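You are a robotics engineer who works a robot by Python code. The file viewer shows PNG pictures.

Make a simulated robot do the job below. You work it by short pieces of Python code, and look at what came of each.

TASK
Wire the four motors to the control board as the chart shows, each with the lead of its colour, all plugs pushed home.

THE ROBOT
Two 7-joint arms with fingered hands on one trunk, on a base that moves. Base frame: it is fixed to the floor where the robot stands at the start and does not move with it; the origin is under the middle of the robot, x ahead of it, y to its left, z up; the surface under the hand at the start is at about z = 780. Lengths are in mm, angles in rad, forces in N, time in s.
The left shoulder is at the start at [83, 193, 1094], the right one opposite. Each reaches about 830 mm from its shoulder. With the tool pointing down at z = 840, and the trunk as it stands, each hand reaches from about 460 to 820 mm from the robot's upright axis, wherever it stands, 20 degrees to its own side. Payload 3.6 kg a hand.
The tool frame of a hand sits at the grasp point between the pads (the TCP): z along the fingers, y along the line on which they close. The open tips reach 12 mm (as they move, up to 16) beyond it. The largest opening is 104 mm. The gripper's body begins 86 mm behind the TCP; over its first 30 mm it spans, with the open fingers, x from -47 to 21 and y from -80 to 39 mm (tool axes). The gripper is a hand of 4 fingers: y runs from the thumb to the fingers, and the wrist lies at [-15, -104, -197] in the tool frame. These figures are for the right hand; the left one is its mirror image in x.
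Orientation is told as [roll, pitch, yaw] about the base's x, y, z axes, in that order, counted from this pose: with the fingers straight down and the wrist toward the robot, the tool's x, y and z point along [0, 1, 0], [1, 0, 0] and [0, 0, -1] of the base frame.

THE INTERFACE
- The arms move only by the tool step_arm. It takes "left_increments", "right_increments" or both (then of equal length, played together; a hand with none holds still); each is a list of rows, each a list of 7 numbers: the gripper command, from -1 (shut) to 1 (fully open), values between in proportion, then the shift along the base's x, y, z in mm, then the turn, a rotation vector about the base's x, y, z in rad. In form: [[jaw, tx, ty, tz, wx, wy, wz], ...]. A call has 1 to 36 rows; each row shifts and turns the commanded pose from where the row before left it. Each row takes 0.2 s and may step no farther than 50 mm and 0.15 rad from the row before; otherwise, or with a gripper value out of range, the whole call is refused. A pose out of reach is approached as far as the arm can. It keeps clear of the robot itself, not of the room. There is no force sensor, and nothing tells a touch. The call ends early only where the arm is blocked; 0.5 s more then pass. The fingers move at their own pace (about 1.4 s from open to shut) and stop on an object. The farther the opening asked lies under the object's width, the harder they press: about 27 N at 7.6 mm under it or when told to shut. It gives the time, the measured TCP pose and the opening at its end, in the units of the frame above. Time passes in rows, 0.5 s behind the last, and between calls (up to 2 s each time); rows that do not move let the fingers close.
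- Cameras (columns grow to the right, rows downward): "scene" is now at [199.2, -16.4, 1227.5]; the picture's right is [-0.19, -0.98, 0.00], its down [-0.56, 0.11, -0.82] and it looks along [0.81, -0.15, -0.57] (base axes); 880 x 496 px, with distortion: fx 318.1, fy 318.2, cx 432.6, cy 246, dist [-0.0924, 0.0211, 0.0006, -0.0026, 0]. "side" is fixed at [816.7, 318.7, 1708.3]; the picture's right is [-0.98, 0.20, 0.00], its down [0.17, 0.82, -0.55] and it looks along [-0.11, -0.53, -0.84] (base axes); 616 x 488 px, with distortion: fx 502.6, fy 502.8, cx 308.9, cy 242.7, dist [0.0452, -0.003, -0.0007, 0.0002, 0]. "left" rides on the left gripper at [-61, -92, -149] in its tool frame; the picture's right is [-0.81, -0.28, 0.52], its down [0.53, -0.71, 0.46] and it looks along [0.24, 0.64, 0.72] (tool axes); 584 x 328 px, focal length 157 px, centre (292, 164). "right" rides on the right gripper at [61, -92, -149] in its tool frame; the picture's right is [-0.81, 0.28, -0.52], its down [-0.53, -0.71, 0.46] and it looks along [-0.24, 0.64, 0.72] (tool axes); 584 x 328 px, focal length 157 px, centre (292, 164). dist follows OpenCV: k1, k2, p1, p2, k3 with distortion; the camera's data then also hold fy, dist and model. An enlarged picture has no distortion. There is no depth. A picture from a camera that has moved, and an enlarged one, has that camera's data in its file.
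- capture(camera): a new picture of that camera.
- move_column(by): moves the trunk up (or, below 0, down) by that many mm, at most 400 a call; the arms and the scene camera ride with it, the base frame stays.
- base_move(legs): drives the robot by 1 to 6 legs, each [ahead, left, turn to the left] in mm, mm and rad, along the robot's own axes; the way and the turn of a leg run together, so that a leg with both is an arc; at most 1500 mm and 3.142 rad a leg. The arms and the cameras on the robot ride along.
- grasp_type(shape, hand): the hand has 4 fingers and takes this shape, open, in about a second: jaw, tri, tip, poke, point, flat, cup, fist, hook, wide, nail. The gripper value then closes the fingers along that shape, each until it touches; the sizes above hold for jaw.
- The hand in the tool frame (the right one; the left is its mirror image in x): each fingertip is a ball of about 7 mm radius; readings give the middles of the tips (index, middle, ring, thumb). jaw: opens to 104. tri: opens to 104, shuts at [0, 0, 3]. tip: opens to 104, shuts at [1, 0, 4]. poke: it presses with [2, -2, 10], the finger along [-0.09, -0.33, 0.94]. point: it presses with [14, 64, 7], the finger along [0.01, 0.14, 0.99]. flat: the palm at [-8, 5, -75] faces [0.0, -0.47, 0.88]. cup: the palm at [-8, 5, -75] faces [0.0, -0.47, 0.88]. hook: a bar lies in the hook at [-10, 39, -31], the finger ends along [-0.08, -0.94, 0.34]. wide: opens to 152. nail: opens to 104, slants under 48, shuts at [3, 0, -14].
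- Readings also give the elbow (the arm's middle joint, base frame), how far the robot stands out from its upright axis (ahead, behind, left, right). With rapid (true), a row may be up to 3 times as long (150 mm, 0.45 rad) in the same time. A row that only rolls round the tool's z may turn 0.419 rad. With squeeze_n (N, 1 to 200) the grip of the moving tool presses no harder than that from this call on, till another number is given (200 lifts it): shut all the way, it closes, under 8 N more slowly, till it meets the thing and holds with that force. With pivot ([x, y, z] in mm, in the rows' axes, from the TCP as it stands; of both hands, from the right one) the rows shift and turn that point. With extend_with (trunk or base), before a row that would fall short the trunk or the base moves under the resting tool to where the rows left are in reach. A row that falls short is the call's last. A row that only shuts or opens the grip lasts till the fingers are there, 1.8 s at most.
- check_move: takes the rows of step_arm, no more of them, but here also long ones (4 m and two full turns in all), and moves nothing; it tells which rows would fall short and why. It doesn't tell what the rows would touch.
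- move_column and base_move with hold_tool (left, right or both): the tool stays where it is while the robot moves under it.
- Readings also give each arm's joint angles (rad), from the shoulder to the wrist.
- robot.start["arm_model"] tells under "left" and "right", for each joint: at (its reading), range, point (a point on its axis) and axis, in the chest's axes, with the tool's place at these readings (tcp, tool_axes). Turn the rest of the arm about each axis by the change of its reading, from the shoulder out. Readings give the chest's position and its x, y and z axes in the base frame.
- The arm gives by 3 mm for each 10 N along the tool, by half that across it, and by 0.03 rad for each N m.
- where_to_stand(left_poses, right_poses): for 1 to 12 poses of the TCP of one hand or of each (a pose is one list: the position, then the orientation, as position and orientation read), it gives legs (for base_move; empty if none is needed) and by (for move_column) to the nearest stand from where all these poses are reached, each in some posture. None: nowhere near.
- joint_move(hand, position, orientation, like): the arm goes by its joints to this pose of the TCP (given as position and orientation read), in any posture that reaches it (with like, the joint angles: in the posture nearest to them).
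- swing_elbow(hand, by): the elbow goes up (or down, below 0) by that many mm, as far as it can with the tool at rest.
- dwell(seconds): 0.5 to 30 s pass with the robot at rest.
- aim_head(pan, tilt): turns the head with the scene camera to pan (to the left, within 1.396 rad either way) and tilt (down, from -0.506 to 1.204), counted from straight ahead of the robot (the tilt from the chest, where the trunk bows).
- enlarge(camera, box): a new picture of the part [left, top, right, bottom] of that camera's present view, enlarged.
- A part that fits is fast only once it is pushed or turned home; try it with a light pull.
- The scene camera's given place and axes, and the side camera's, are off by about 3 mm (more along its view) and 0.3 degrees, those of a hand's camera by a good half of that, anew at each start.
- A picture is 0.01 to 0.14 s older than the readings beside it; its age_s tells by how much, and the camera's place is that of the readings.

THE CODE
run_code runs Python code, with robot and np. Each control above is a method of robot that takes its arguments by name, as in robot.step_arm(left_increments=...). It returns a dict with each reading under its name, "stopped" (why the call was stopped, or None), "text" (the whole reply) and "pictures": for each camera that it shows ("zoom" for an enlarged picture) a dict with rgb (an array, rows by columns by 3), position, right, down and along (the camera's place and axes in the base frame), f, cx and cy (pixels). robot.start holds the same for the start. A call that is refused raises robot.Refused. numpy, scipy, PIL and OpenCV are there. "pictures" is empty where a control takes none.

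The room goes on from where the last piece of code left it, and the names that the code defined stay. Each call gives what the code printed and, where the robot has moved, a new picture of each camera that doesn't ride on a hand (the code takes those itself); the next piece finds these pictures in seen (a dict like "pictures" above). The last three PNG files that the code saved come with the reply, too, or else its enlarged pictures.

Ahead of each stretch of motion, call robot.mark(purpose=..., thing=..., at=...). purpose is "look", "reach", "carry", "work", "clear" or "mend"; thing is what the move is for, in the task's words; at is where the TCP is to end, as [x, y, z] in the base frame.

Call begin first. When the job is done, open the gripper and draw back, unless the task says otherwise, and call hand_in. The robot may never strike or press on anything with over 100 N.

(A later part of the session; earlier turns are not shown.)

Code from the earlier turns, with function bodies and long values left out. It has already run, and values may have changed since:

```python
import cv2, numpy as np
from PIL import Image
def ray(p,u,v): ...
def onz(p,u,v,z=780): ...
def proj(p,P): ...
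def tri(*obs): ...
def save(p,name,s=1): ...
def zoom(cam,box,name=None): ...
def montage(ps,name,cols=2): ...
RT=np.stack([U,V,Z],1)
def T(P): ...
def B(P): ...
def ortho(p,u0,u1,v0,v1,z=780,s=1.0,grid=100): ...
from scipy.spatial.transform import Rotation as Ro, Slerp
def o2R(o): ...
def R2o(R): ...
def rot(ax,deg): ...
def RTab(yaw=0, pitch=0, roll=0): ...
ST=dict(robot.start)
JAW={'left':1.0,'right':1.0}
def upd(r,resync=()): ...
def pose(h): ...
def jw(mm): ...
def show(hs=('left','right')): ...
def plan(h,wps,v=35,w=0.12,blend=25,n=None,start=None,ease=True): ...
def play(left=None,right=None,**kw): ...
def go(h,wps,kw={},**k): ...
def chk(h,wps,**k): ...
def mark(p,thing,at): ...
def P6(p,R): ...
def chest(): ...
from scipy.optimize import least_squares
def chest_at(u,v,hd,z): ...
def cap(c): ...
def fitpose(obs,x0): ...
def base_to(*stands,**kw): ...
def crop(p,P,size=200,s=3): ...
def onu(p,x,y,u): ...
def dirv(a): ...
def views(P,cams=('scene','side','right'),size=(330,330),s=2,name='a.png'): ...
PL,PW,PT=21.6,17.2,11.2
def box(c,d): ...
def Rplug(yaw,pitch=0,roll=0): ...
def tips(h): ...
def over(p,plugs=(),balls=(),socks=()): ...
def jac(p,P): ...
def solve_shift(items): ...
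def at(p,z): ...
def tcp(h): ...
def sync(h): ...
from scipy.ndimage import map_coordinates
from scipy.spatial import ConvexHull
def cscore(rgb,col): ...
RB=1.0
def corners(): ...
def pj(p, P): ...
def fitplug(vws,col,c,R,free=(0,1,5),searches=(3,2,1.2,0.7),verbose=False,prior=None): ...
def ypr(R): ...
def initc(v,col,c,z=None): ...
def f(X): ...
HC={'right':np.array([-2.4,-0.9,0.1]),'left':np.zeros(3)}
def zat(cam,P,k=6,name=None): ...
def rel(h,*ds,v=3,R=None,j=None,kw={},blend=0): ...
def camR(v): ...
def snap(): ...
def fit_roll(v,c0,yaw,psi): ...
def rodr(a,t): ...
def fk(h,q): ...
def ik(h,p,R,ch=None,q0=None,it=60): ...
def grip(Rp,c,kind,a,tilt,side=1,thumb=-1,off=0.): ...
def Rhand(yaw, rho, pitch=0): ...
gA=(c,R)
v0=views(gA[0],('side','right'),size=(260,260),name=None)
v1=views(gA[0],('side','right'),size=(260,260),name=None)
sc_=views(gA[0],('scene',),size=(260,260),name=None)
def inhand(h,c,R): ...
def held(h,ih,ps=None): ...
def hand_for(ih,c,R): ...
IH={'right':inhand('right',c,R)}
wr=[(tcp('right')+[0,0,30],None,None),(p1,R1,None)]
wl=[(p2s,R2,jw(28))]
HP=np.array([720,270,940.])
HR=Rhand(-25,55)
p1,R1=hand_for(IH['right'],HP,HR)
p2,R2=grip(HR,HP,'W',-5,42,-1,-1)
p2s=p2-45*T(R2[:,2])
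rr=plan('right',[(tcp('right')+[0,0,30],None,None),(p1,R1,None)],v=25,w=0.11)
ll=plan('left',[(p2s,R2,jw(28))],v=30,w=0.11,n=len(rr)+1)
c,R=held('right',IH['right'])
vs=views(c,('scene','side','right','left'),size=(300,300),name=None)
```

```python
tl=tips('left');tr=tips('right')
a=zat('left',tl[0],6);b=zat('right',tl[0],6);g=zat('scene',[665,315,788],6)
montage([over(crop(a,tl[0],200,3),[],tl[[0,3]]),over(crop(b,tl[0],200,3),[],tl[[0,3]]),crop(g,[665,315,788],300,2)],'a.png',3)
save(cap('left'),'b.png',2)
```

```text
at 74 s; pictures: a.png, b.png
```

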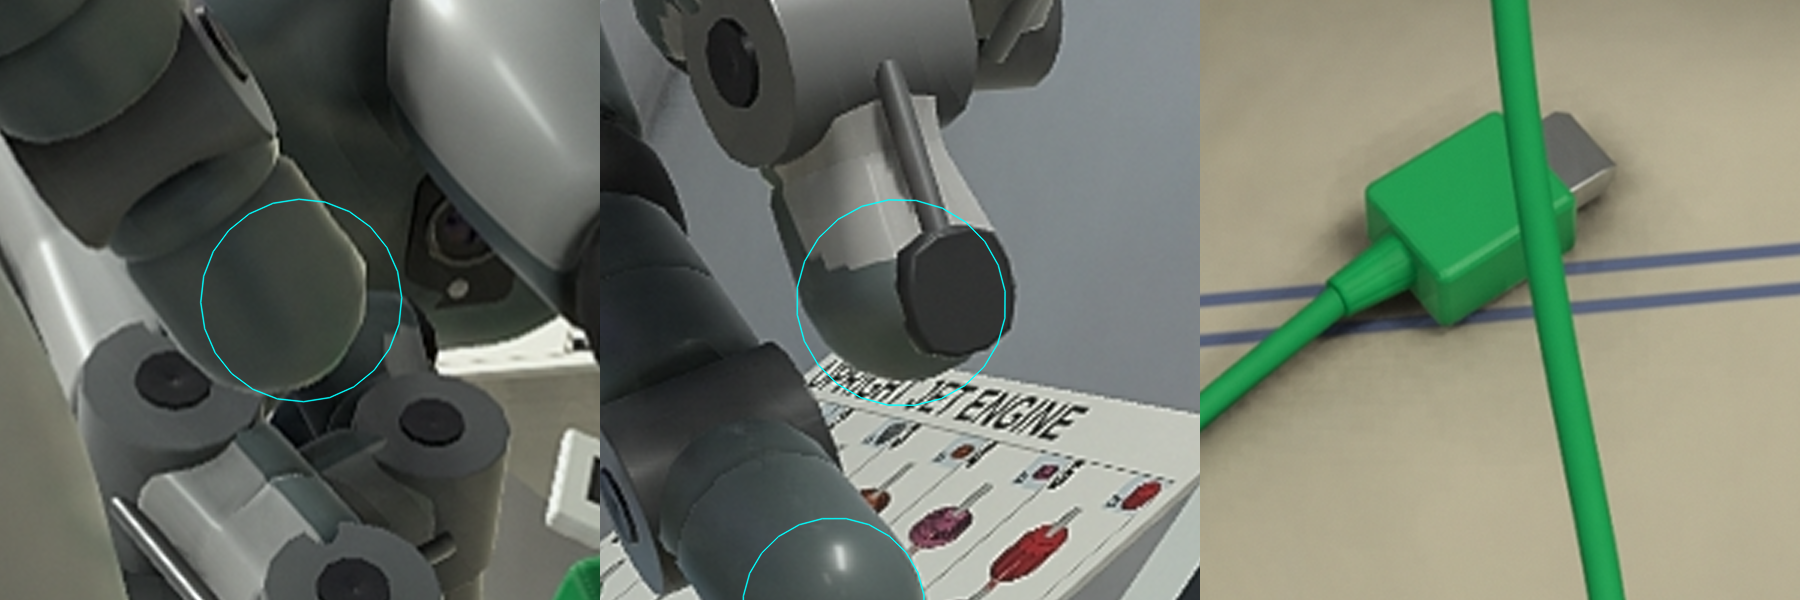

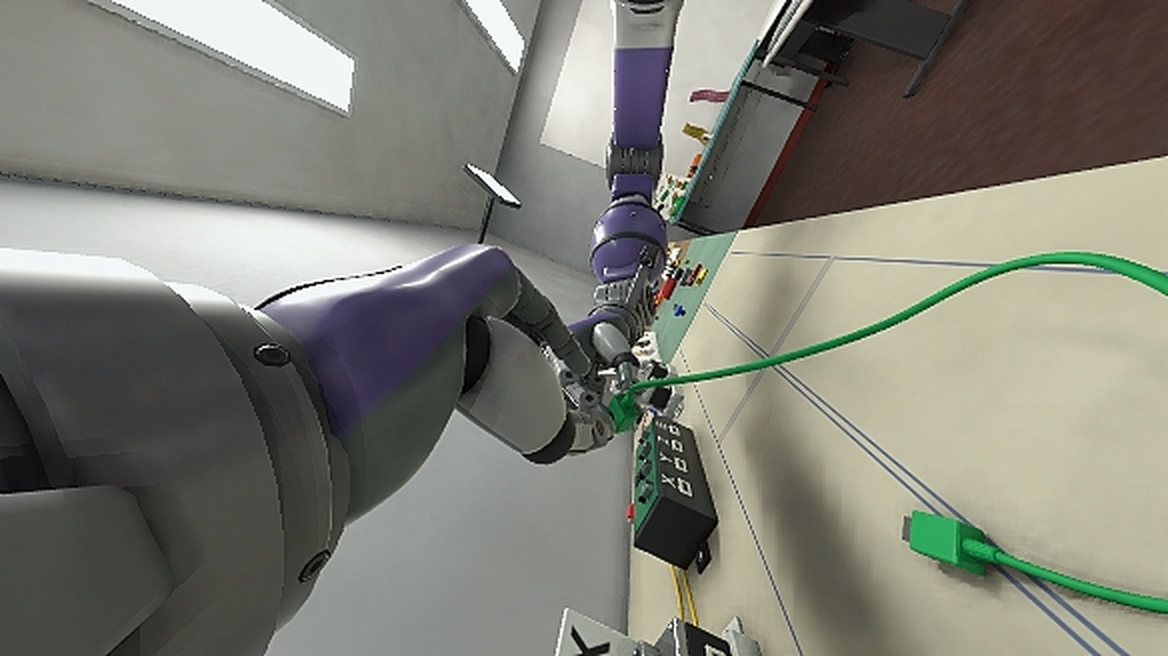

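```python
pL,RL=pose('left');nom=T(pL+RL@np.array([-0.5,19.7,4.0]))
ca=crop(a,tl[0],200,3);cb=crop(b,tl[0],200,3)
print(pj(ca,[nom])[0],pj(cb,[nom])[0]+[600,0])
d=np.array([272,297])-pj(ca,[nom])[0][0];J=jac(ca,nom);sh=np.linalg.pinv(J)@d;print('shift',sh,RL.T@B(sh))
HC['left']=-RL.T@B(sh)
def shifted(v,dx):
    q=dict(v);q['cx']=v['cx']+dx[0];q['cy']=v['cy']+dx[1];return q
def align(v,col,c,R,rng=9):
    """2D image shift that best lays the model on the colour mask (occlusion tolerant)"""
    S=(cscore(v['rgb'],col)>0.5).astype(np.float32);q,z=pj(v,c+corners()@R.T);k=v['f']/z.mean()
    m=np.zeros(S.shape,np.uint8);cv2.fillConvexPoly(m,q[ConvexHull(q).vertices].round().astype(np.int32),1)
    m=cv2.dilate(m,cv2.getStructuringElement(cv2.MORPH_ELLIPSE,(int(2*k)|1,)*2))
    e=pj(v,[c-R[:,0]*PL/2,c-R[:,0]*(PL/2+9)])[0].round().astype(int);cv2.line(m,tuple(e[0].tolist()),tuple(e[1].tolist()),1,int(6*k))
    m2=cv2.dilate(m,cv2.getStructuringElement(cv2.MORPH_ELLIPSE,(int(4*k)|1,)*2));t=m.astype(np.float32)-1.0*(m2-m)
    n=int(rng*k);r=cv2.matchTemplate(cv2.copyMakeBorder(S,n,n,n,n,cv2.BORDER_CONSTANT,value=0),t,cv2.TM_CCORR)
    iy,ix=np.unravel_index(np.argmax(r),r.shape);return np.array([ix-n,iy-n],float)
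def fitmulti(vws,col,c,R,sig,searches=(1.6,1.2,0.8,0.6),rot_sig=8,verbose=True,pos_sig=5,al=True):
    """6-dof fit; each view may have its own image offset with prior sig (mm)"""
    c=np.array(c,float);c0=c.copy();R0_=R.copy();SC=[cscore(v['rgb'],col) for v in vws];Cn=corners();nv=len(vws)
    ks=[v['f']/pj(v,[c])[1][0] for v in vws];off=np.array([align(v,col,c,R)/k if al else np.zeros(2) for v,k in zip(vws,ks)]);x=np.r_[np.zeros(6),off.ravel()]
    def mk(x): return c0+x[:3],Ro.from_rotvec(np.deg2rad(x[3:6])).as_matrix()@R0_,x[6:].reshape(-1,2)
    for sr in searches:
        c,R,off=mk(x);data=[]
        for v,S,k,o in zip(vws,SC,ks,off):
            q=pj(v,c+Cn@R.T)[0]+o*k;h=ConvexHull(q).vertices;L=[]
            for i,j in zip(h,np.roll(h,-1)):
                e=q[j]-q[i];ln=np.linalg.norm(e);n=np.array([e[1],-e[0]])/ln
                for t in np.linspace(0.06,0.94,max(2,int(ln/k/0.8))):
                    p0=q[i]+t*e+n*RB*k;d=np.arange(-sr*k,sr*k,0.5);pts=p0+d[:,None]*n
                    s=map_coordinates(S,[pts[:,1],pts[:,0]],order=1,mode='nearest')-0.5
                    ix=np.where((s[:-1]>0)&(s[1:]<=0))[0]
                    if len(ix): m=ix[np.argmin(abs(d[ix]))];L.append((i,j,*(p0+(d[m]+0.5*s[m]/(s[m]-s[m+1]))*n)))
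            data.append(np.array(L).reshape(-1,4))
        fs=max(0.12,sr/5)
        def f(x):
            cc,RR,off=mk(x);out=[0.3*x[:3]/pos_sig,0.3*x[3:6]/rot_sig,(0.3*off/np.array(sig)[:,None]).ravel()]
            for v,k,L,o in zip(vws,ks,data,off):
                if not len(L): continue
                q=pj(v,cc+Cn@RR.T)[0]+o*k;a=q[L[:,0].astype(int)];e=q[L[:,1].astype(int)]-a;n=np.stack([e[:,1],-e[:,0]],1)/np.linalg.norm(e,axis=1)[:,None]
                r=((L[:,2:]-a)*n).sum(1)/k-RB;out.append(np.sign(r)*fs*np.sqrt(np.log1p((r/fs)**2)))
            return np.concatenate(out)
        s=least_squares(f,x);x=s.x
    c,R,off=mk(x)
    if verbose: print('n',[len(d) for d in data],'mad',np.median(abs(s.fun[6+2*nv:])).round(3),'c',c,'ypr',ypr(R),'off',off.round(1).tolist())
    return c,R,[shifted(v,o*k) for v,o,k in zip(vws,off,ks)]
c,R=held('right',IH['right'])
vs=views(c,('scene','side','right','left'),size=(300,300),name=None)
c,R,vv=fitmulti(vs,'green',c,R,[6,6,0.7,0.7])
montage([over(v,[(c,R)]) for v in vv],'a.png',2)
print('tips in plug',(tips('right')[[0,3]]-c)@R)
```

```text
[[290.22 284.46]] [[914.01 287.56]]
shift [1.2  0.54 0.83] [ 1.47 -0.34 -0.35]
Traceback (most recent call last):
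  File "code46", line 49, in <module>
    c,R,vv=fitmulti(vs,'green',c,R,[6,6,0.7,0.7])
           ~~~~~~~~^^^^^^^^^^^^^^^^^^^^^^^^^^^^^^
  File "code46", line 21, in fitmulti
    ks=[v['f']/pj(v,[c])[1][0] for v in vws];off=np.array([align(v,col,c,R)/k if al else np.zeros(2) for v,k in zip(vws,ks)]);x=np.r_[np.zeros(6),off.ravel()]
                                                           ~~~~~^^^^^^^^^^^
  File "code46", line 16, in align
    n=int(rng*k);r=cv2.matchTemplate(cv2.copyMakeBorder(S,n,n,n,n,cv2.BORDER_CONSTANT,value=0),t,cv2.TM_CCORR)
                   ~~~~~~~~~~~~~~~~~^^^^^^^^^^^^^^^^^^^^^^^^^^^^^^^^^^^^^^^^^^^^^^^^^^^^^^^^^^^^^^^^^^^^^^^^^^
cv2.error: OpenCV(4.12.0) /io/opencv/modules/imgproc/src/templmatch.cpp:1168: error: (-215:Assertion failed) (depth == CV_8U || depth == CV_32F) && type == _templ.type() && _img.dims() <= 2 in function 'matchTemplate'
at 74 s; pictures: 188_zoom.png, 190_zoom.png, 192_zoom.png
```

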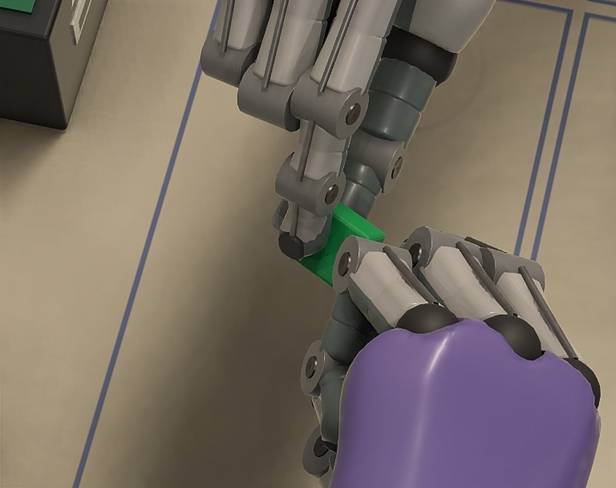

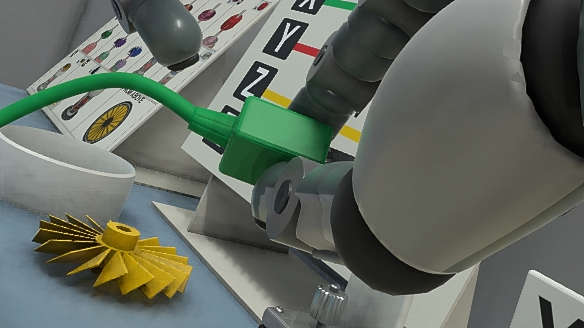

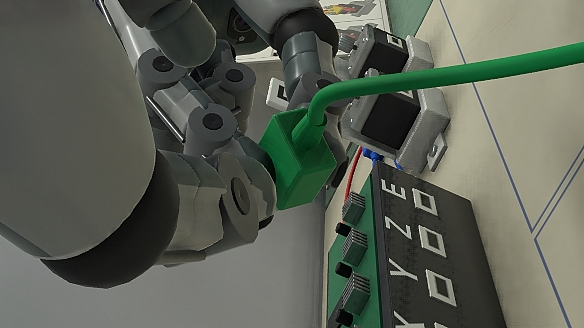

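```python
def align(v,col,c,R,rng=9):
    S=(cscore(v['rgb'],col)>0.5).astype(np.float32);q,z=pj(v,c+corners()@R.T);k=v['f']/z.mean()
    m=np.zeros(S.shape,np.uint8);cv2.fillConvexPoly(m,q[ConvexHull(q).vertices].round().astype(np.int32),1)
    m=cv2.dilate(m,cv2.getStructuringElement(cv2.MORPH_ELLIPSE,(int(2*k)|1,)*2))
    e=pj(v,[c-R[:,0]*PL/2,c-R[:,0]*(PL/2+9)])[0].round().astype(int);cv2.line(m,tuple(e[0].tolist()),tuple(e[1].tolist()),1,int(6*k))
    m2=cv2.dilate(m,cv2.getStructuringElement(cv2.MORPH_ELLIPSE,(int(4*k)|1,)*2));t=(m*1.0-1.0*(m2-m)).astype(np.float32)
    n=int(rng*k);r=cv2.matchTemplate(cv2.copyMakeBorder(S,n,n,n,n,cv2.BORDER_CONSTANT,value=0),t,cv2.TM_CCORR)
    iy,ix=np.unravel_index(np.argmax(r),r.shape);return np.array([ix-n,iy-n],float)
c,R=held('right',IH['right']);print(c,ypr(R))
c,R,vv=fitmulti(vs,'green',c,R,[6,6,0.7,0.7])
montage([over(v,[(c,R)]) for v in vv],'a.png',2)
print('tips in plug',(tips('right')[[0,3]]-c)@R)
```

```text
[721.16 269.5  939.33] [-25.03  -0.15 144.73]
n [60, 22, 44, 39] mad 0.091 c [717.9  269.93 939.71] ypr [-25.71   0.24 146.61] off [[4.2, 4.7], [4.4, -2.5], [0.7, -1.4], [1.4, 0.7]]
tips in plug [[ 6.48  0.36 -9.52]
 [ 7.51  2.9  12.89]]
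at 74 s; pictures: a.png
```

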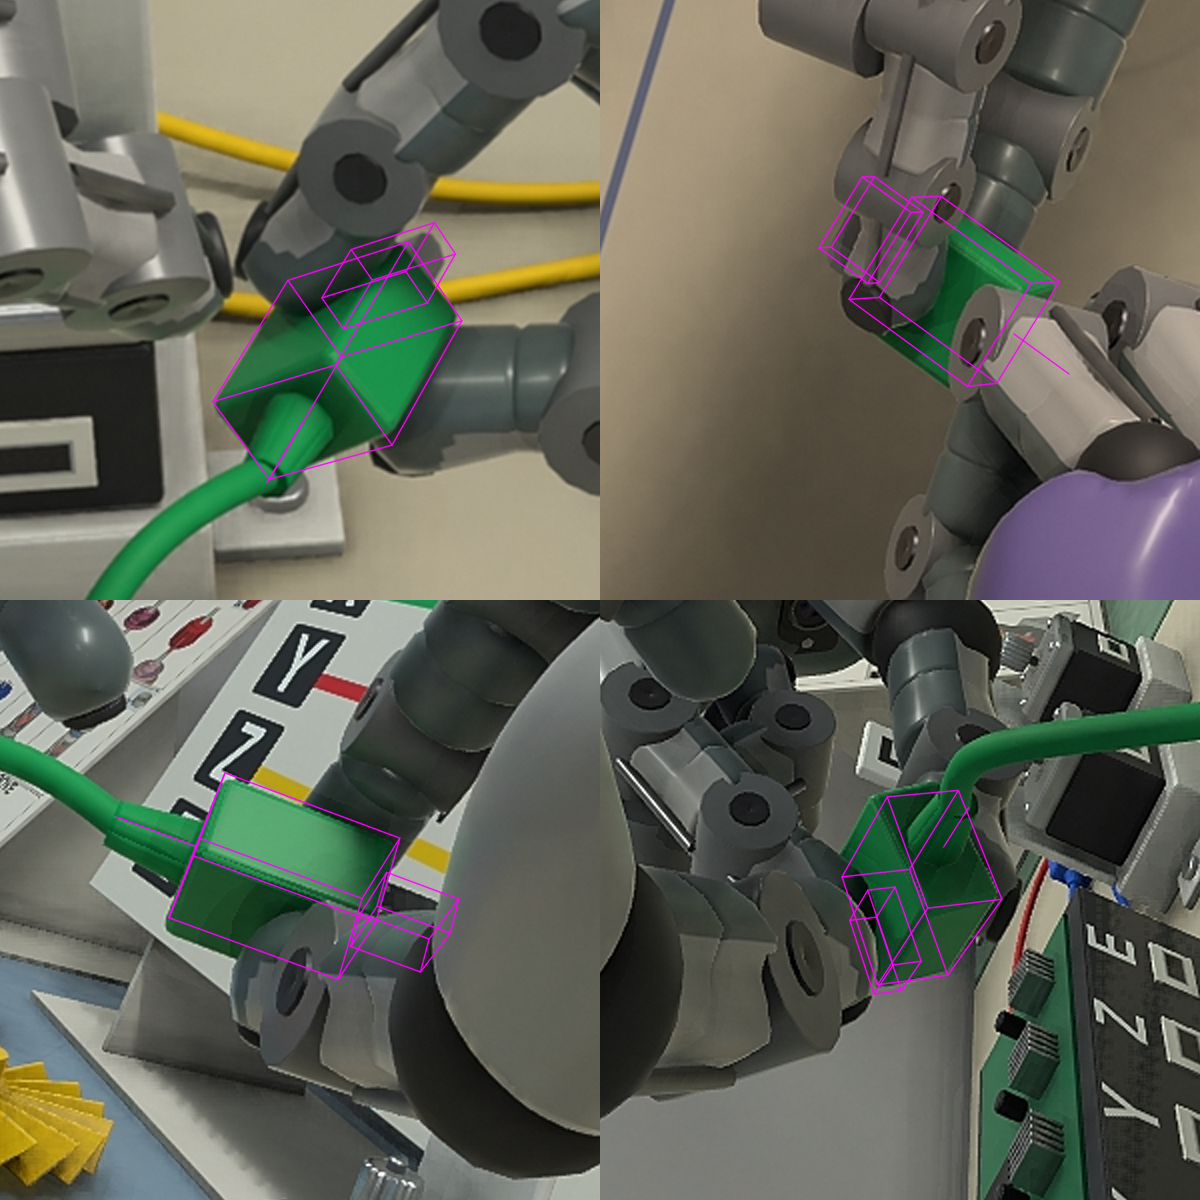

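```python
def quality(vv,col,c,R):
    tot=0;det=[]
    for v in vv:
        S=cscore(v['rgb'],col);q,z=pj(v,c+corners()@R.T);k=v['f']/z.mean();h=ConvexHull(q).vertices;n_=0
        for i,j in zip(h,np.roll(h,-1)):
            e=q[j]-q[i];ln=np.linalg.norm(e);n=np.array([e[1],-e[0]])/ln;t=np.linspace(0.03,0.97,max(2,int(ln/k/0.5)))[:,None]
            p0=q[i]+t*e+n*RB*k;a=p0-0.3*k*n;b=p0+0.3*k*n
            si=map_coordinates(S,[a[:,1],a[:,0]],order=1,mode='nearest');so=map_coordinates(S,[b[:,1],b[:,0]],order=1,mode='nearest')
            n_+=((si>0.5)&(so<0.5)).sum()-0.5*(so>0.5).sum()
        det.append(n_*0.5)
    return sum(det),det
def fitbest(vws,col,c,R,sig,n=8,spread=6,seed=0):
    rs=np.random.RandomState(seed);out=[]
    for i in range(n):
        Ri=R if i==0 else Ro.from_rotvec(np.deg2rad(rs.randn(3)*spread)).as_matrix()@R
        cc,RR,vv=fitmulti(vws,col,c,Ri,sig,searches=(3,2.2,1.5,1,0.6),verbose=False,rot_sig=15);qq=quality(vv,col,cc,RR);out.append((qq,cc,RR,vv))
    out.sort(key=lambda o:-o[0][0])
    for o in out[:3]: print(o[0],o[1],ypr(o[2]))
    o=out[0];print('off mm',[((np.array([a['cx']-b['cx'],a['cy']-b['cy']]))/(b['f']/pj(b,[o[1]])[1][0])).round(1).tolist() for a,b in zip(o[3],vws)])
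    return o[1:]
import time;t0=time.time()
c,R=held('right',IH['right'])
c,R,vv=fitbest(vs,'green',c,R,[6,6,0.7,0.7]);print(time.time()-t0)
montage([over(v,[(c,R)]) for v in vv],'a.png',2)
print('tips in plug',(tips('right')[[0,3]]-c)@R)
```

```text
(np.float64(71.0), [np.float64(32.0), np.float64(11.75), np.float64(17.75), np.float64(9.5)]) [717.89 269.91 939.71] [-25.72   0.3  146.68]
(np.float64(70.5), [np.float64(32.0), np.float64(11.75), np.float64(17.25), np.float64(9.5)]) [717.88 269.9  939.71] [-25.74   0.31 146.67]
(np.float64(70.25), [np.float64(31.5), np.float64(11.75), np.float64(18.25), np.float64(8.75)]) [717.88 269.9  939.71] [-25.73   0.33 146.75]
off mm [[4.2, 4.6], [4.4, -2.4], [0.7, -1.4], [1.4, 0.7]]
16.40904974937439
tips in plug [[ 6.46  0.33 -9.54]
 [ 7.52  2.9  12.87]]
at 74 s; pictures: a.png
```

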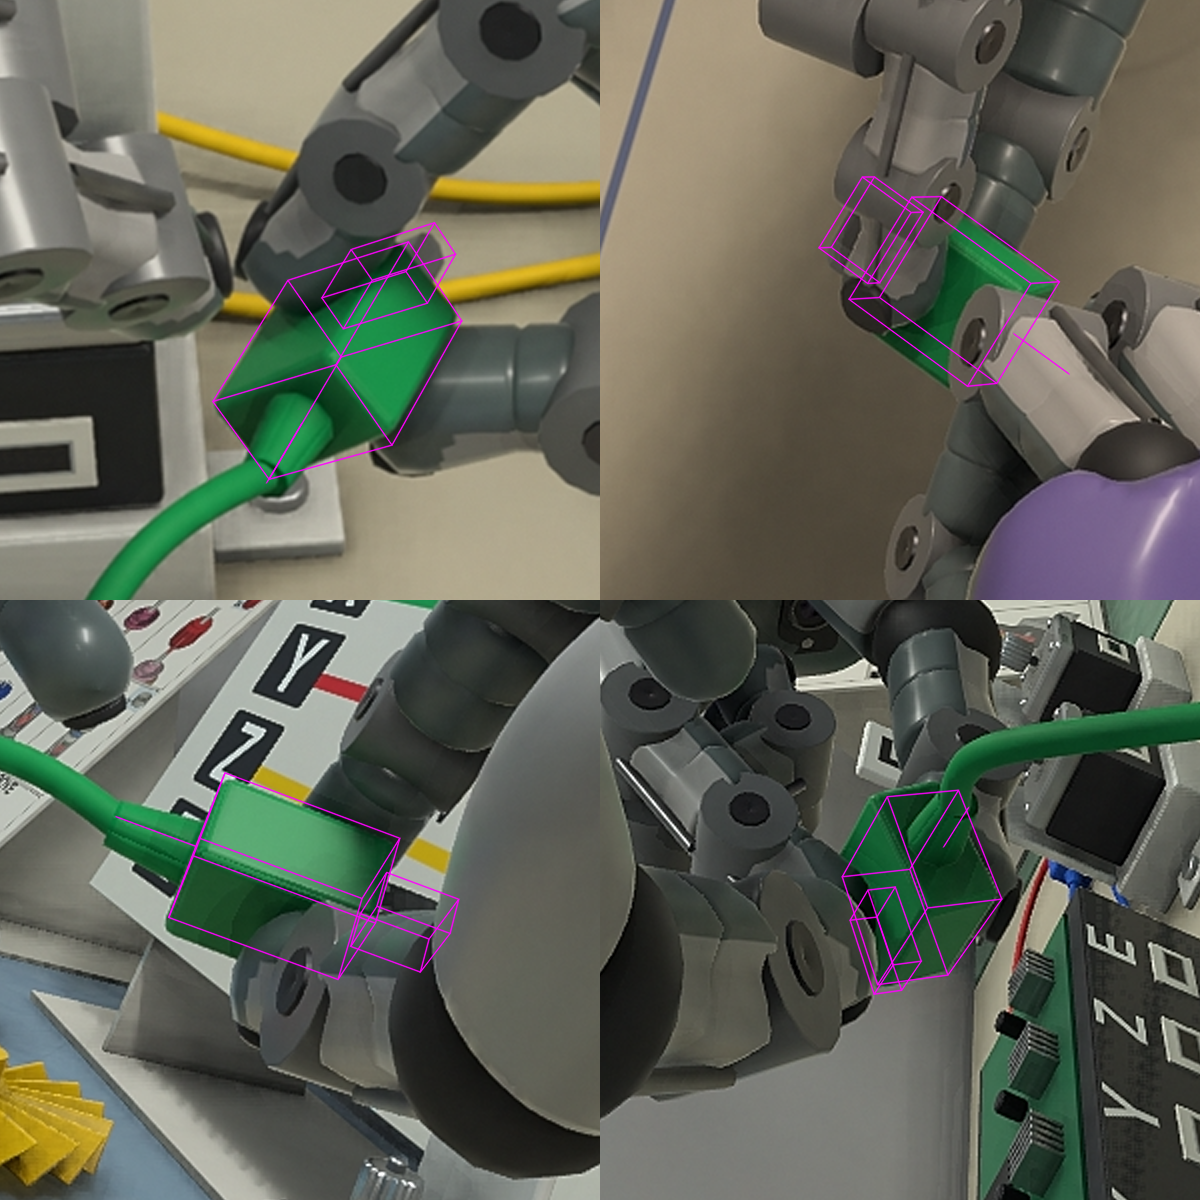

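```python
CN=corners();SGN=np.sign(CN)
EDG=[(i,j) for i in range(8) for j in range(i+1,8) if bin(i^j).count('1')==1]
def faces_of(i,j): return [np.eye(3)[a]*SGN[i][a] for a in range(3) if SGN[i][a]==SGN[j][a]]
REL=np.array([[-PL/2-1.5,0,0],[-PL/2-9,0,0]]);RELR=(3.65,2.8)
def prep(v,col):
    L=cv2.GaussianBlur(v['rgb'].astype(np.float32).max(2),(0,0),2.0)
    return cscore(v['rgb'],col),np.log(L+10)
def segdist(p,a,b):
    t=np.clip((p-a)@(b-a)/((b-a)@(b-a)+1e-9),0,1);return np.linalg.norm(p-a-t*(b-a))
def collect(v,S,Lu,k,o,c,R,sr,crease=True):
    M=np.vstack([CN,REL]);q=pj(v,c+M@R.T)[0]+o*k;h=ConvexHull(q[:8]).vertices;L=[];d=np.arange(-sr*k,sr*k,0.5)
    cam=R.T@(T(v['position'])-c);cam/=np.linalg.norm(cam);hull=q[h].astype(np.float32)
    ra,rb=pj(v,c+np.array([[-PL/2,0,0],[-PL/2-16,0,0]])@R.T)[0]+o*k
    def sil(i,j,p0,n,r):
        pts=p0+d[:,None]*n;s=map_coordinates(S,[pts[:,1],pts[:,0]],order=1,mode='nearest')-0.5;ix=np.where((s[:-1]>0)&(s[1:]<=0))[0]
        if len(ix): m=ix[np.argmin(abs(d[ix]))];L.append((i,j,*(p0+(d[m]+0.5*s[m]/(s[m]-s[m+1]))*n),r,0))
    for i,j in zip(h,np.roll(h,-1)):
        e=q[j]-q[i];ln=np.linalg.norm(e);n=np.array([e[1],-e[0]])/ln
        for t in np.linspace(0.06,0.94,max(2,int(ln/k/0.8))):
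            p0=q[i]+t*e+n*RB*k
            if segdist(p0,ra,rb)>4.6*k: sil(i,j,p0,n,RB)
    if abs(cam[0])<0.8:
      for i,j in((8,9),(9,8)):
        e=q[j]-q[i];n=np.array([e[1],-e[0]])/np.linalg.norm(e)
        for t in np.linspace(0,0.9,7):
            r=RELR[0]+t*(RELR[1]-RELR[0]);p0=q[8]+t*(q[9]-q[8])+n*r*k
            if cv2.pointPolygonTest(hull,(float(p0[0]),float(p0[1])),True)<-(RB+0.8)*k: sil(i,j,p0,n,r)
    if crease:
      for i,j in EDG:
        f1,f2=faces_of(i,j)
        if min(f1@cam,f2@cam)>0.2:
            e=q[j]-q[i];ln=np.linalg.norm(e);n=np.array([e[1],-e[0]])/ln;mid=(f1+f2)/2**.5
            r=float((pj(v,[c+R@(CN[i]+mid*RB)])[0][0]+o*k-q[i])@n/k);dd=np.arange(-(sr+1.6)*k,(sr+1.6)*k,1.0);w=max(2,int(1.5*k))
            for t in np.linspace(0.12,0.88,max(2,int(ln/k/1.2))):
                p0=q[i]+t*e+n*r*k
                if cam[0]<0 and segdist(p0,ra,rb)<5*k: continue
                pts=p0+dd[:,None]*n;s=map_coordinates(S,[pts[:,1],pts[:,0]],order=1,mode='nearest')
                lu=map_coordinates(Lu,[pts[:,1],pts[:,0]],order=1,mode='nearest');cs=np.r_[0,np.cumsum(lu)];ii=np.arange(w,len(dd)-w)
                if not len(ii): continue
                g=abs((cs[ii+w]-cs[ii])-(cs[ii]-cs[ii-w]))/w;ok=np.array([s[a-w:a+w].min()>0.5 for a in ii]);g=g*ok;m=np.argmax(g)
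                if g[m]>0.1 and 0<m<len(g)-1 and ok[m-1] and ok[m+1]: L.append((i,j,*(p0+(dd[ii[m]]-0.5)*n),r,1))
    return np.array(L).reshape(-1,6)
def fitmulti(vws,col,c,R,sig,searches=(2.5,2,1.5,1.2,0.9,0.7),rot_sig=12,verbose=True,pos_sig=5,al=True):
    c=np.array(c,float);c0=c.copy();R0_=R.copy();PR=[prep(v,col) for v in vws];nv=len(vws);M=np.vstack([CN,REL])
    ks=[v['f']/pj(v,[c])[1][0] for v in vws];off=np.array([align(v,col,c,R)/k if al else np.zeros(2) for v,k in zip(vws,ks)]);x=np.r_[np.zeros(6),off.ravel()]
    def mk(x): return c0+x[:3],cv2.Rodrigues(np.deg2rad(x[3:6]))[0]@R0_,x[6:].reshape(-1,2)
    for sr in searches:
        c,R,off=mk(x);data=[collect(v,S,Lu,k,o,c,R,sr) for v,(S,Lu),k,o in zip(vws,PR,ks,off)]
        def f(x):
            cc,RR,off=mk(x);out=[0.3*x[:3]/pos_sig,0.3*x[3:6]/rot_sig,(0.3*off/np.array(sig)[:,None]).ravel()]
            for v,k,L,o in zip(vws,ks,data,off):
                if not len(L): continue
                q=pj(v,cc+M@RR.T)[0]+o*k;a=q[L[:,0].astype(int)];e=q[L[:,1].astype(int)]-a;n=np.stack([e[:,1],-e[:,0]],1)/np.linalg.norm(e,axis=1)[:,None]
                r=((L[:,2:4]-a)*n).sum(1)/k-L[:,4];fs=np.where(L[:,5]>0,0.4,np.where(r>0,max(0.3,sr/2.5),max(0.1,sr/10)))
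                out.append(np.sign(r)*fs*np.sqrt(np.log1p((r/fs)**2))*np.where(L[:,5]>0,0.6,1))
            return np.concatenate(out)
        s=least_squares(f,x,max_nfev=25);x=s.x
    c,R,off=mk(x)
    if verbose: print('n',[len(d) for d in data],'mad',np.median(abs(s.fun[6+2*nv:])).round(3),'c',c,'ypr',ypr(R),'off',off.round(1).tolist())
    return c,R,[shifted(v,o*k) for v,o,k in zip(vws,off,ks)]
c,R=held('right',IH['right'])
c,R,vv=fitmulti(vs,'green',c,R,[6,6,0.7,0.7]);print(quality(vv,'green',c,R))
montage([over(v,[(c,R)]) for v in vv],'a.png',2)
print('tips in plug',(tips('right')[[0,3]]-c)@R)
```

```text
n [32, 23, 57, 39] mad 0.143 c [716.88 269.38 939.33] ypr [-10.86   0.03 133.37] off [[4.1, 3.0], [4.6, -0.7], [1.0, -1.1], [1.3, 0.6]]
(np.float64(29.5), [np.float64(-3.25), np.float64(0.25), np.float64(23.5), np.float64(9.0)])
tips in plug [[ 8.45  3.54 -8.63]
 [ 5.68  0.71 13.6 ]]
at 74 s; pictures: a.png
```

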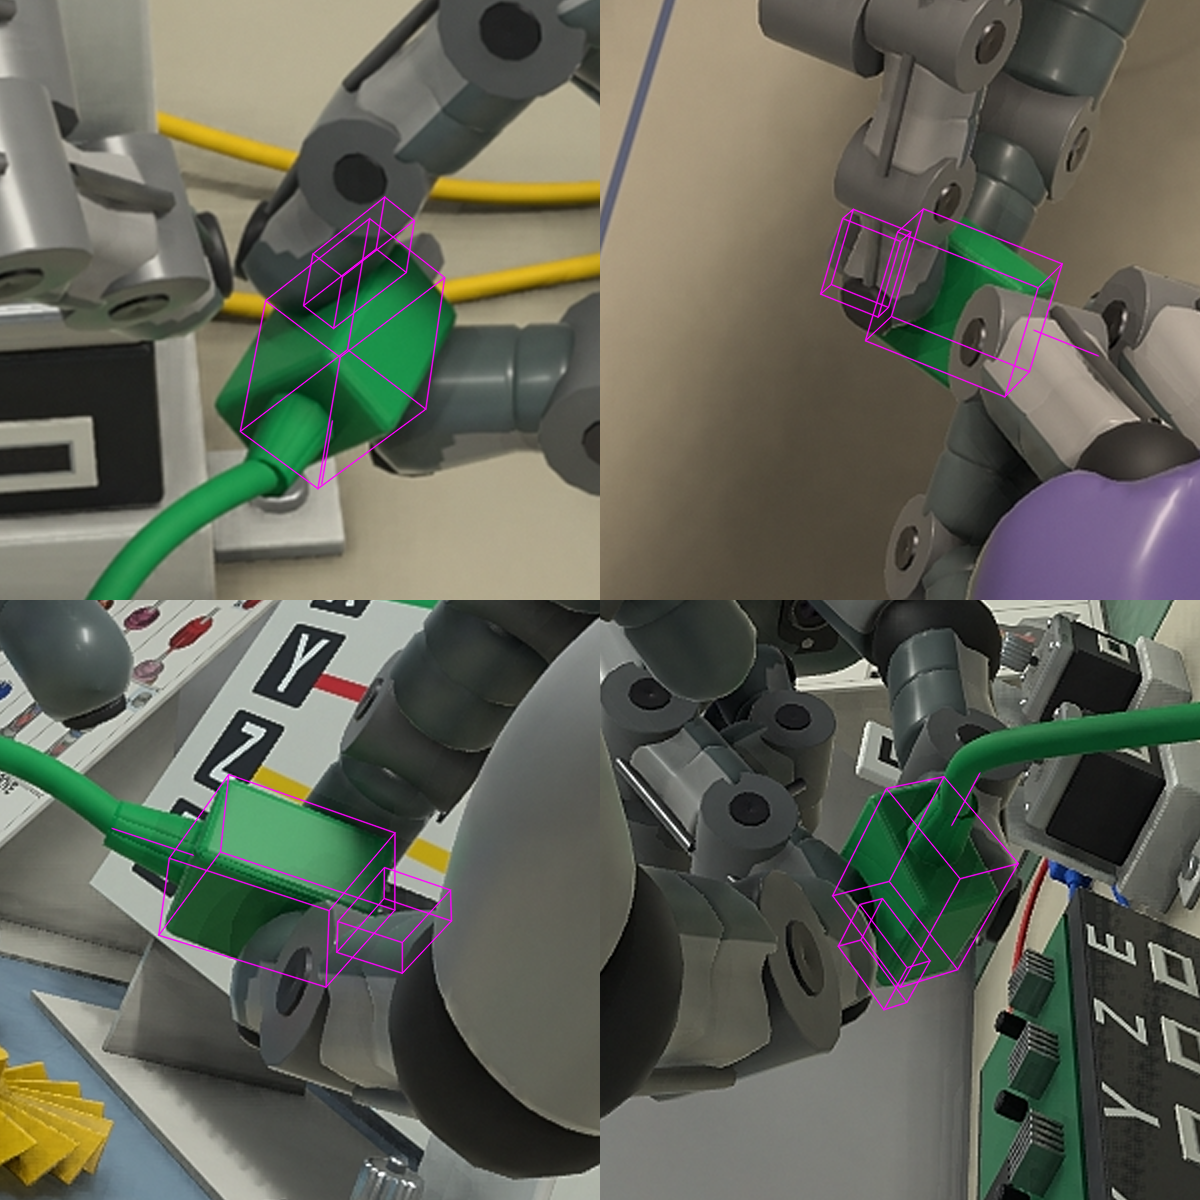

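```python
c=np.array([717.9,269.9,939.7])
g_l=zat('left',[668,315,786],6);g_s=zat('scene',[668,315,786],6);g_r=zat('right',[668,315,786],6)
big=[crop(vs[0],c+[-5,-4,-2],330,2),crop(vs[2],c,330,2),crop(vs[3],c,330,2),crop(g_l,[668,315,786],330,2),crop(g_s,[668,315,786],220,3),crop(g_r,[668,315,786],330,2)]
montage(big,'a.png',3)
```

```text
at 74 s; pictures: a.png
```

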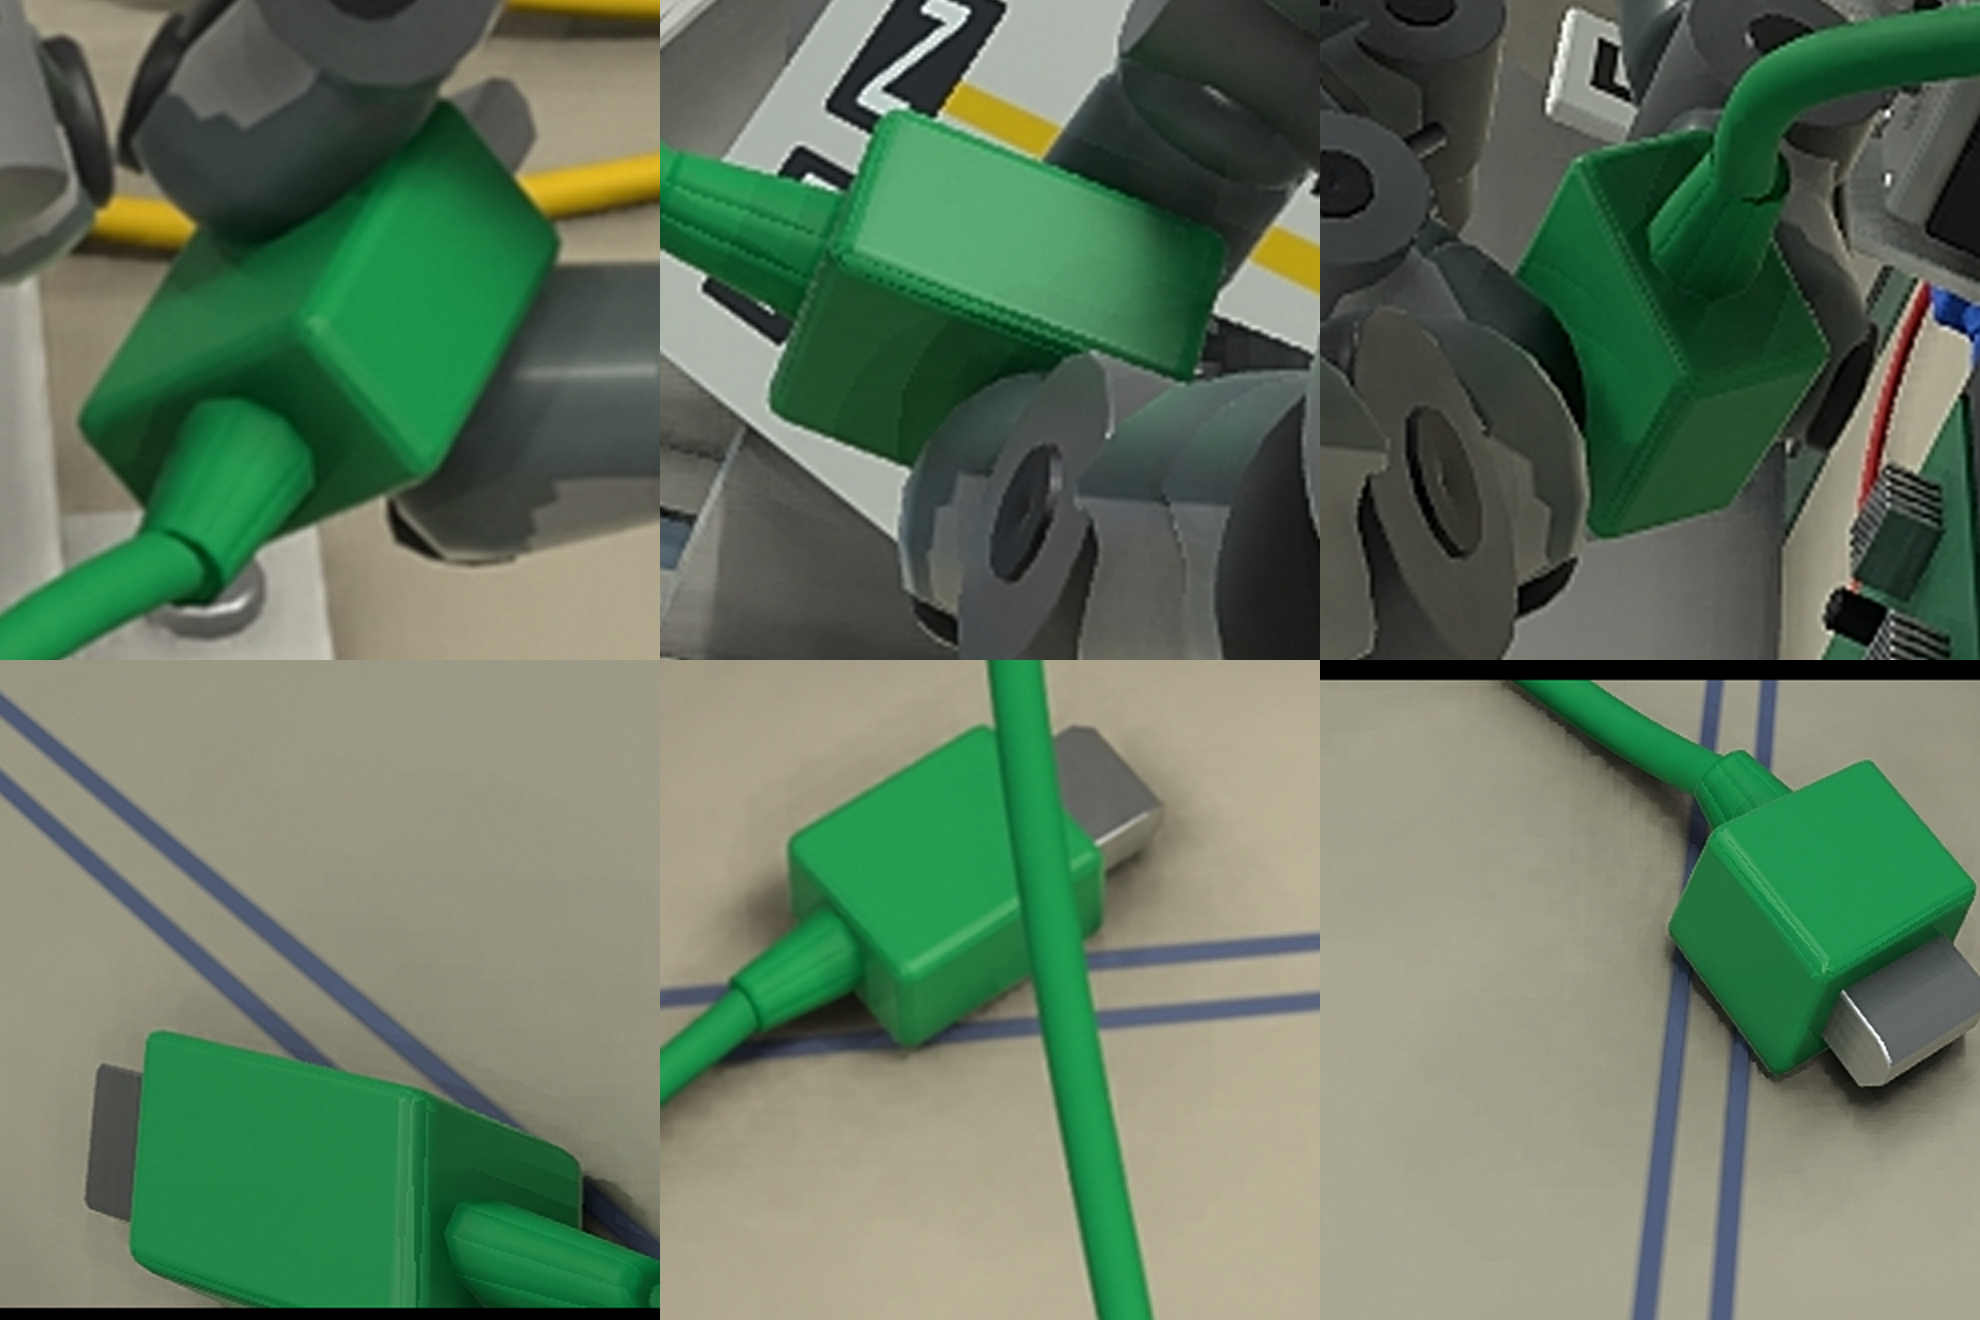

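```python
def manfit(obs,c,R,sig,dims=False):
    c=np.array(c,float);nv=len(obs);ks=[v['f']/pj(v,[c])[1][0] for v,_,_ in obs]
    def f(x):
        RR=cv2.Rodrigues(np.deg2rad(x[3:6]))[0]@R;d=np.array([PL,PW,PT])+(x[6:9] if dims else 0);off=x[9:].reshape(-1,2);out=[0.01*x[:9],(0.2*off/np.array(sig)[:,None]).ravel()]
        for (v,o,pts),k,of in zip(obs,ks,off):
            S=np.array([p[0] for p in pts]);q=np.array([p[1] for p in pts])-np.array(o)
            out.append(((pj(v,c+x[:3]+(S*(d/2-RB))@RR.T)[0]-q)/k+of).ravel())
        return np.concatenate(out)
    s=least_squares(f,np.zeros(9+2*nv));x=s.x;RR=cv2.Rodrigues(np.deg2rad(x[3:6]))[0]@R
    print('c',c+x[:3],'ypr',ypr(RR),'dims',np.array([PL,PW,PT])+x[6:9],'off',x[9:].round(1),'rms',s.fun[9+2*nv:].std().round(2))
    return c+x[:3],RR,[shifted(v,of*k) for (v,_,_),of,k in zip(obs,x[9:].reshape(-1,2),ks)]
obs=[(big[0],(0,0),[((-1,1,-1),(315,328)),((1,1,-1),(447,118)),((1,1,1),(543,243)),((-1,1,1),(425,462)),((-1,-1,-1),(97,425))]),
(big[1],(660,0),[((-1,1,-1),(893,128)),((-1,1,1),(838,254)),((1,1,-1),(1209,246)),((1,1,1),(1181,364)),((-1,-1,1),(786,404))]),
(big[2],(1320,0),[((-1,-1,-1),(1688,383)),((-1,1,-1),(1585,168)),((-1,1,1),(1700,143)),((-1,-1,1),(1815,351)),((1,-1,-1),(1606,524)),((1,-1,1),(1724,495))])]
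cm,Rm,vv=manfit(obs,c,HR,[6,.7,.7],True)
for o in obs: manfit([o],cm,HR,[.1],False)
obs2=[(big[4],(660,660),[((-1,1,1),(800,848)),((-1,-1,1),(907,968)),((1,1,1),(984,738)),((1,-1,1),(1091,853)),((-1,-1,-1),(908,1035)),((1,-1,-1),(1090,915))]),
(big[5],(1320,660),[((-1,1,1),(1866,772)),((-1,-1,1),(1722,832)),((1,-1,1),(1823,972)),((1,1,1),(1964,892)),((-1,-1,-1),(1681,932)),((1,-1,-1),(1779,1062))])]
manfit(obs2,[668,315,785.6],Rplug(-55),[6,.7],True)
montage([over(v,[(cm,Rm)]) for v in vv],'a.png',3)
```

```text
c [717.79 270.16 939.87] ypr [-25.72   0.99 139.94] dims [21.45 18.99 11.42] off [ 4.3  4.8  0.3 -0.1  0.4  0.1] rms 0.27
c [703.45 266.88 945.92] ypr [-24.66   4.34 141.05] dims [21.6 17.2 11.2] off [ 0. -0.] rms 0.14
c [716.36 266.69 940.55] ypr [-26.69  -0.73 136.32] dims [21.6 17.2 11.2] off [0. 0.] rms 0.19
c [709.68 285.46 941.86] ypr [-27.99   2.93 139.62] dims [21.6 17.2 11.2] off [-0. -0.] rms 0.24
c [680.87 316.72 791.85] ypr [-56.42   3.69   0.01] dims [21.03 17.72 11.69] off [-1.4  4.9  0.5 -0.1] rms 0.21
at 74 s; pictures: a.png
```

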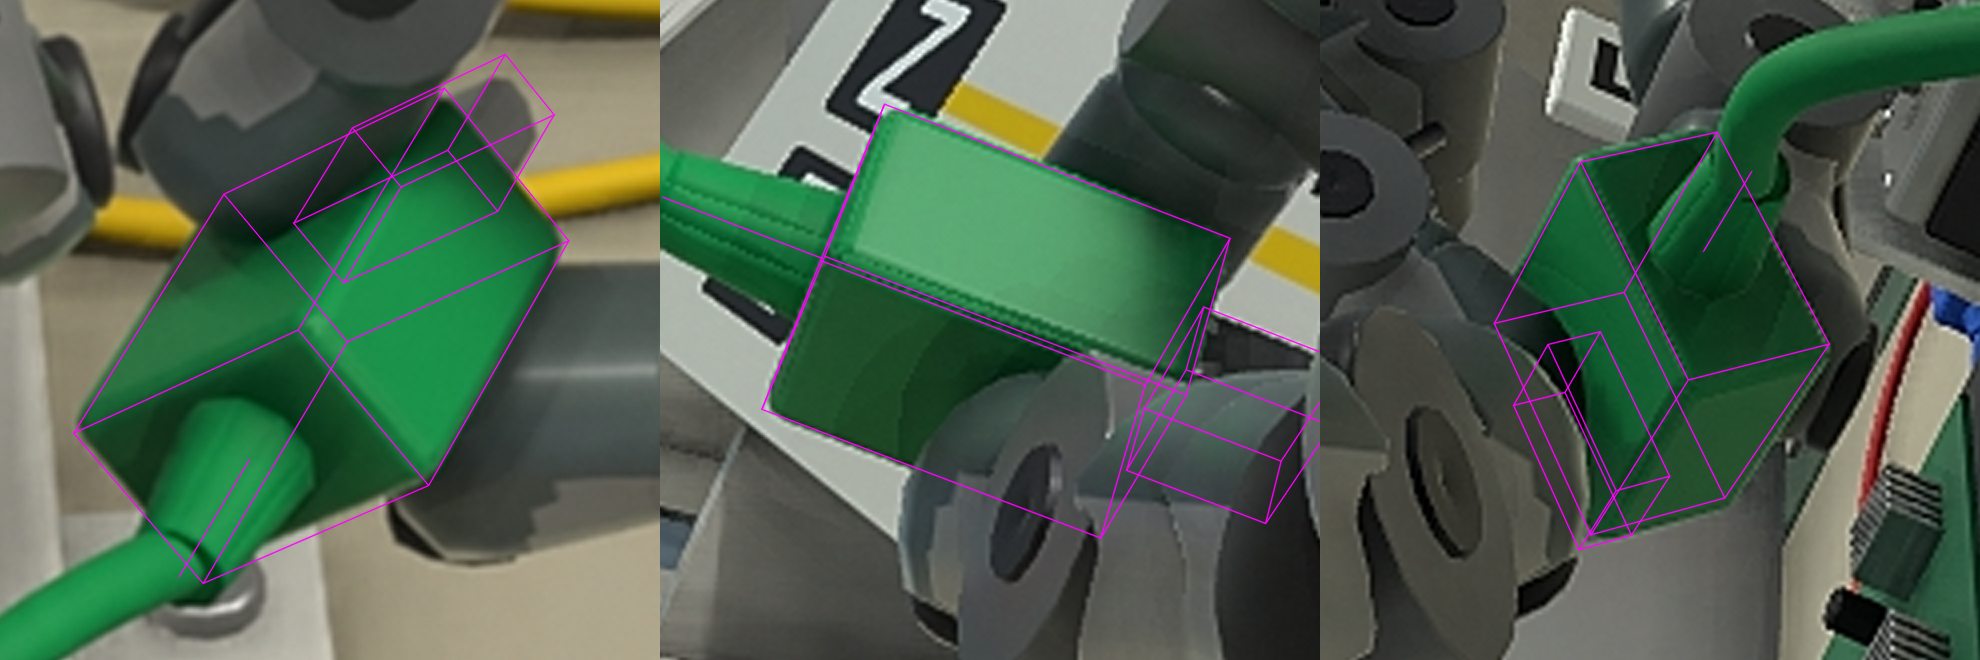

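```python
LU=np.array([545.,669,675,799]);LV=np.array([-316.,80,86,483.]);LTH=0.0;ZT=780.
def linepix(cam,k=3,nmax=2500):
    p=cap(cam);h,w=p['rgb'].shape[:2];out=[]
    g=np.array([[u,v,780] for u in np.linspace(545,799,9) for v in np.linspace(-316,483,25)]);q=proj(p,B(g));ok=((B(g)-p['position'])@p['along'])>40
    for i in range(k):
        for j in range(k):
            bx=[int(j*w/k),int(i*h/k),int((j+1)*w/k),int((i+1)*h/k)]
            if not np.any(ok&(q[:,0]>bx[0])&(q[:,0]<bx[2])&(q[:,1]>bx[1])&(q[:,1]<bx[3])): continue
            z=zoom(cam,bx);a=cv2.GaussianBlur(z['rgb'].astype(np.float32),(0,0),0.7);D=(a[...,2]-a[...,0])/(a.mean(2)+20)
            O=cv2.morphologyEx(D,cv2.MORPH_OPEN,np.ones((15,15),np.uint8));gr=(a[...,1]-a[...,0])/(a.mean(2)+20)
            m=(D-O>0.25)&(O<-0.07)&(O>-0.4)&(D<0.55)&(D>0.05)&(gr>-0.06)&(gr<0.16)
            yy,xx=np.nonzero(m);out.append(np.stack([(xx-z['cx'])/z['f'],(yy-z['cy'])/z.get('fy',z['f']),np.ones(len(xx))],1))
    X=np.vstack(out);X=X[np.random.RandomState(0).permutation(len(X))[:nmax*3]]
    o=T(p['position']);Rc=RT.T@camR(p);U_,_,Vt=np.linalg.svd(Rc);Rc=U_@Vt
    P=hit(o,Rc,X);d=linedist(P)[0];X=X[abs(d)<12][:nmax]
    return dict(o=o,R=Rc,X=X,cam=cam)
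def hit(o,Rc,X,z=None):
    r=X@Rc.T;return o+r*(((ZT if z is None else z)-o[2])/np.minimum(r[:,2],-1e-3))[:,None]
def linedist(P,lu=None,lv=None):
    lu=LU if lu is None else lu;lv=LV if lv is None else lv
    du=P[:,0:1]-lu;dv=P[:,1:2]-lv
    du=np.where(((P[:,1]>lv[0]-5)&(P[:,1]<lv[3]+5))[:,None],du,99);dv=np.where(((P[:,0]>lu[0]-5)&(P[:,0]<lu[3]+5))[:,None],dv,99)
    d=np.hstack([du,dv]);i=np.argmin(abs(d),1);return d[np.arange(len(d)),i],i
LP={c:linepix(c) for c in('scene','side','right','left')}
import matplotlib;matplotlib.use('Agg')
```

```text
Traceback (most recent call last):
  File "code52", line 26, in <module>
    import matplotlib;matplotlib.use('Agg')
    ^^^^^^^^^^^^^^^^^
ModuleNotFoundError: No module named 'matplotlib'
at 74 s; pictures: 217_zoom.png, 218_zoom.png, 219_zoom.png
```

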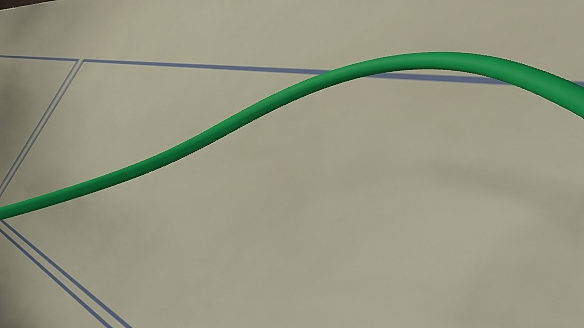

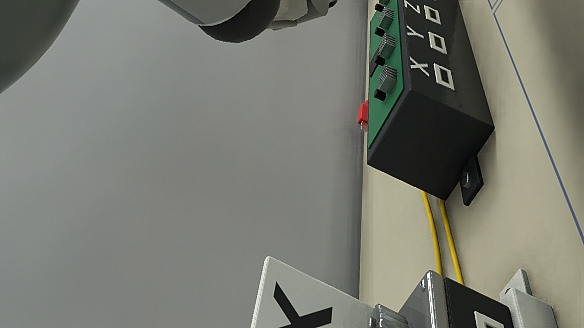

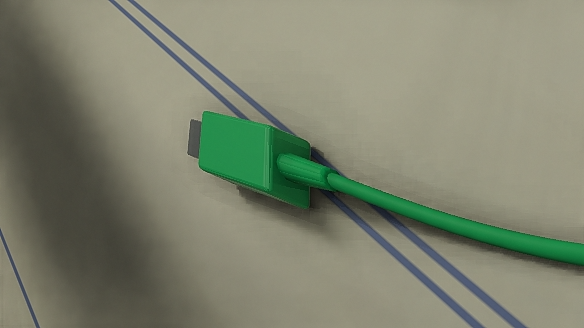

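```python
im=np.full((640,1800,3),255,np.uint8)
for (c_,L),col in zip(LP.items(),[(255,0,0),(0,160,0),(0,0,255),(0,0,0)]):
    P=hit(L['o'],L['R'],L['X']);print(c_,len(P),L['o'])
    d,i=linedist(P);print([(k,int((i==k).sum()),round(float(np.median(d[i==k])),1)) for k in range(8) if (i==k).sum()>10])
    for p in P:
        x=int((530-p[1])*2);y_=int((830-p[0])*2)
        if 0<=x<1800 and 0<=y_<640: im[y_,x]=col
Image.fromarray(im).save('a.png')
```

```text
scene 2500 [ 408.77  287.59 1209.1 ]
[(0, 1227, 1.1), (1, 412, -1.0), (2, 350, -1.0), (5, 127, 1.4), (6, 144, 1.9), (7, 240, -2.8)]
side 551 [ 613.19  626.55 1708.3 ]
[(0, 229, -1.3), (3, 194, -2.2), (7, 128, 0.4)]
right 2500 [624.19 107.92 961.3 ]
[(0, 1143, 0.0), (1, 520, 1.1), (2, 538, 1.0), (3, 289, 3.1)]
left 2500 [610.33 472.74 974.  ]
[(0, 358, 0.8), (1, 999, 1.7), (2, 955, 1.9), (3, 186, 2.8)]
at 74 s; pictures: a.png
```

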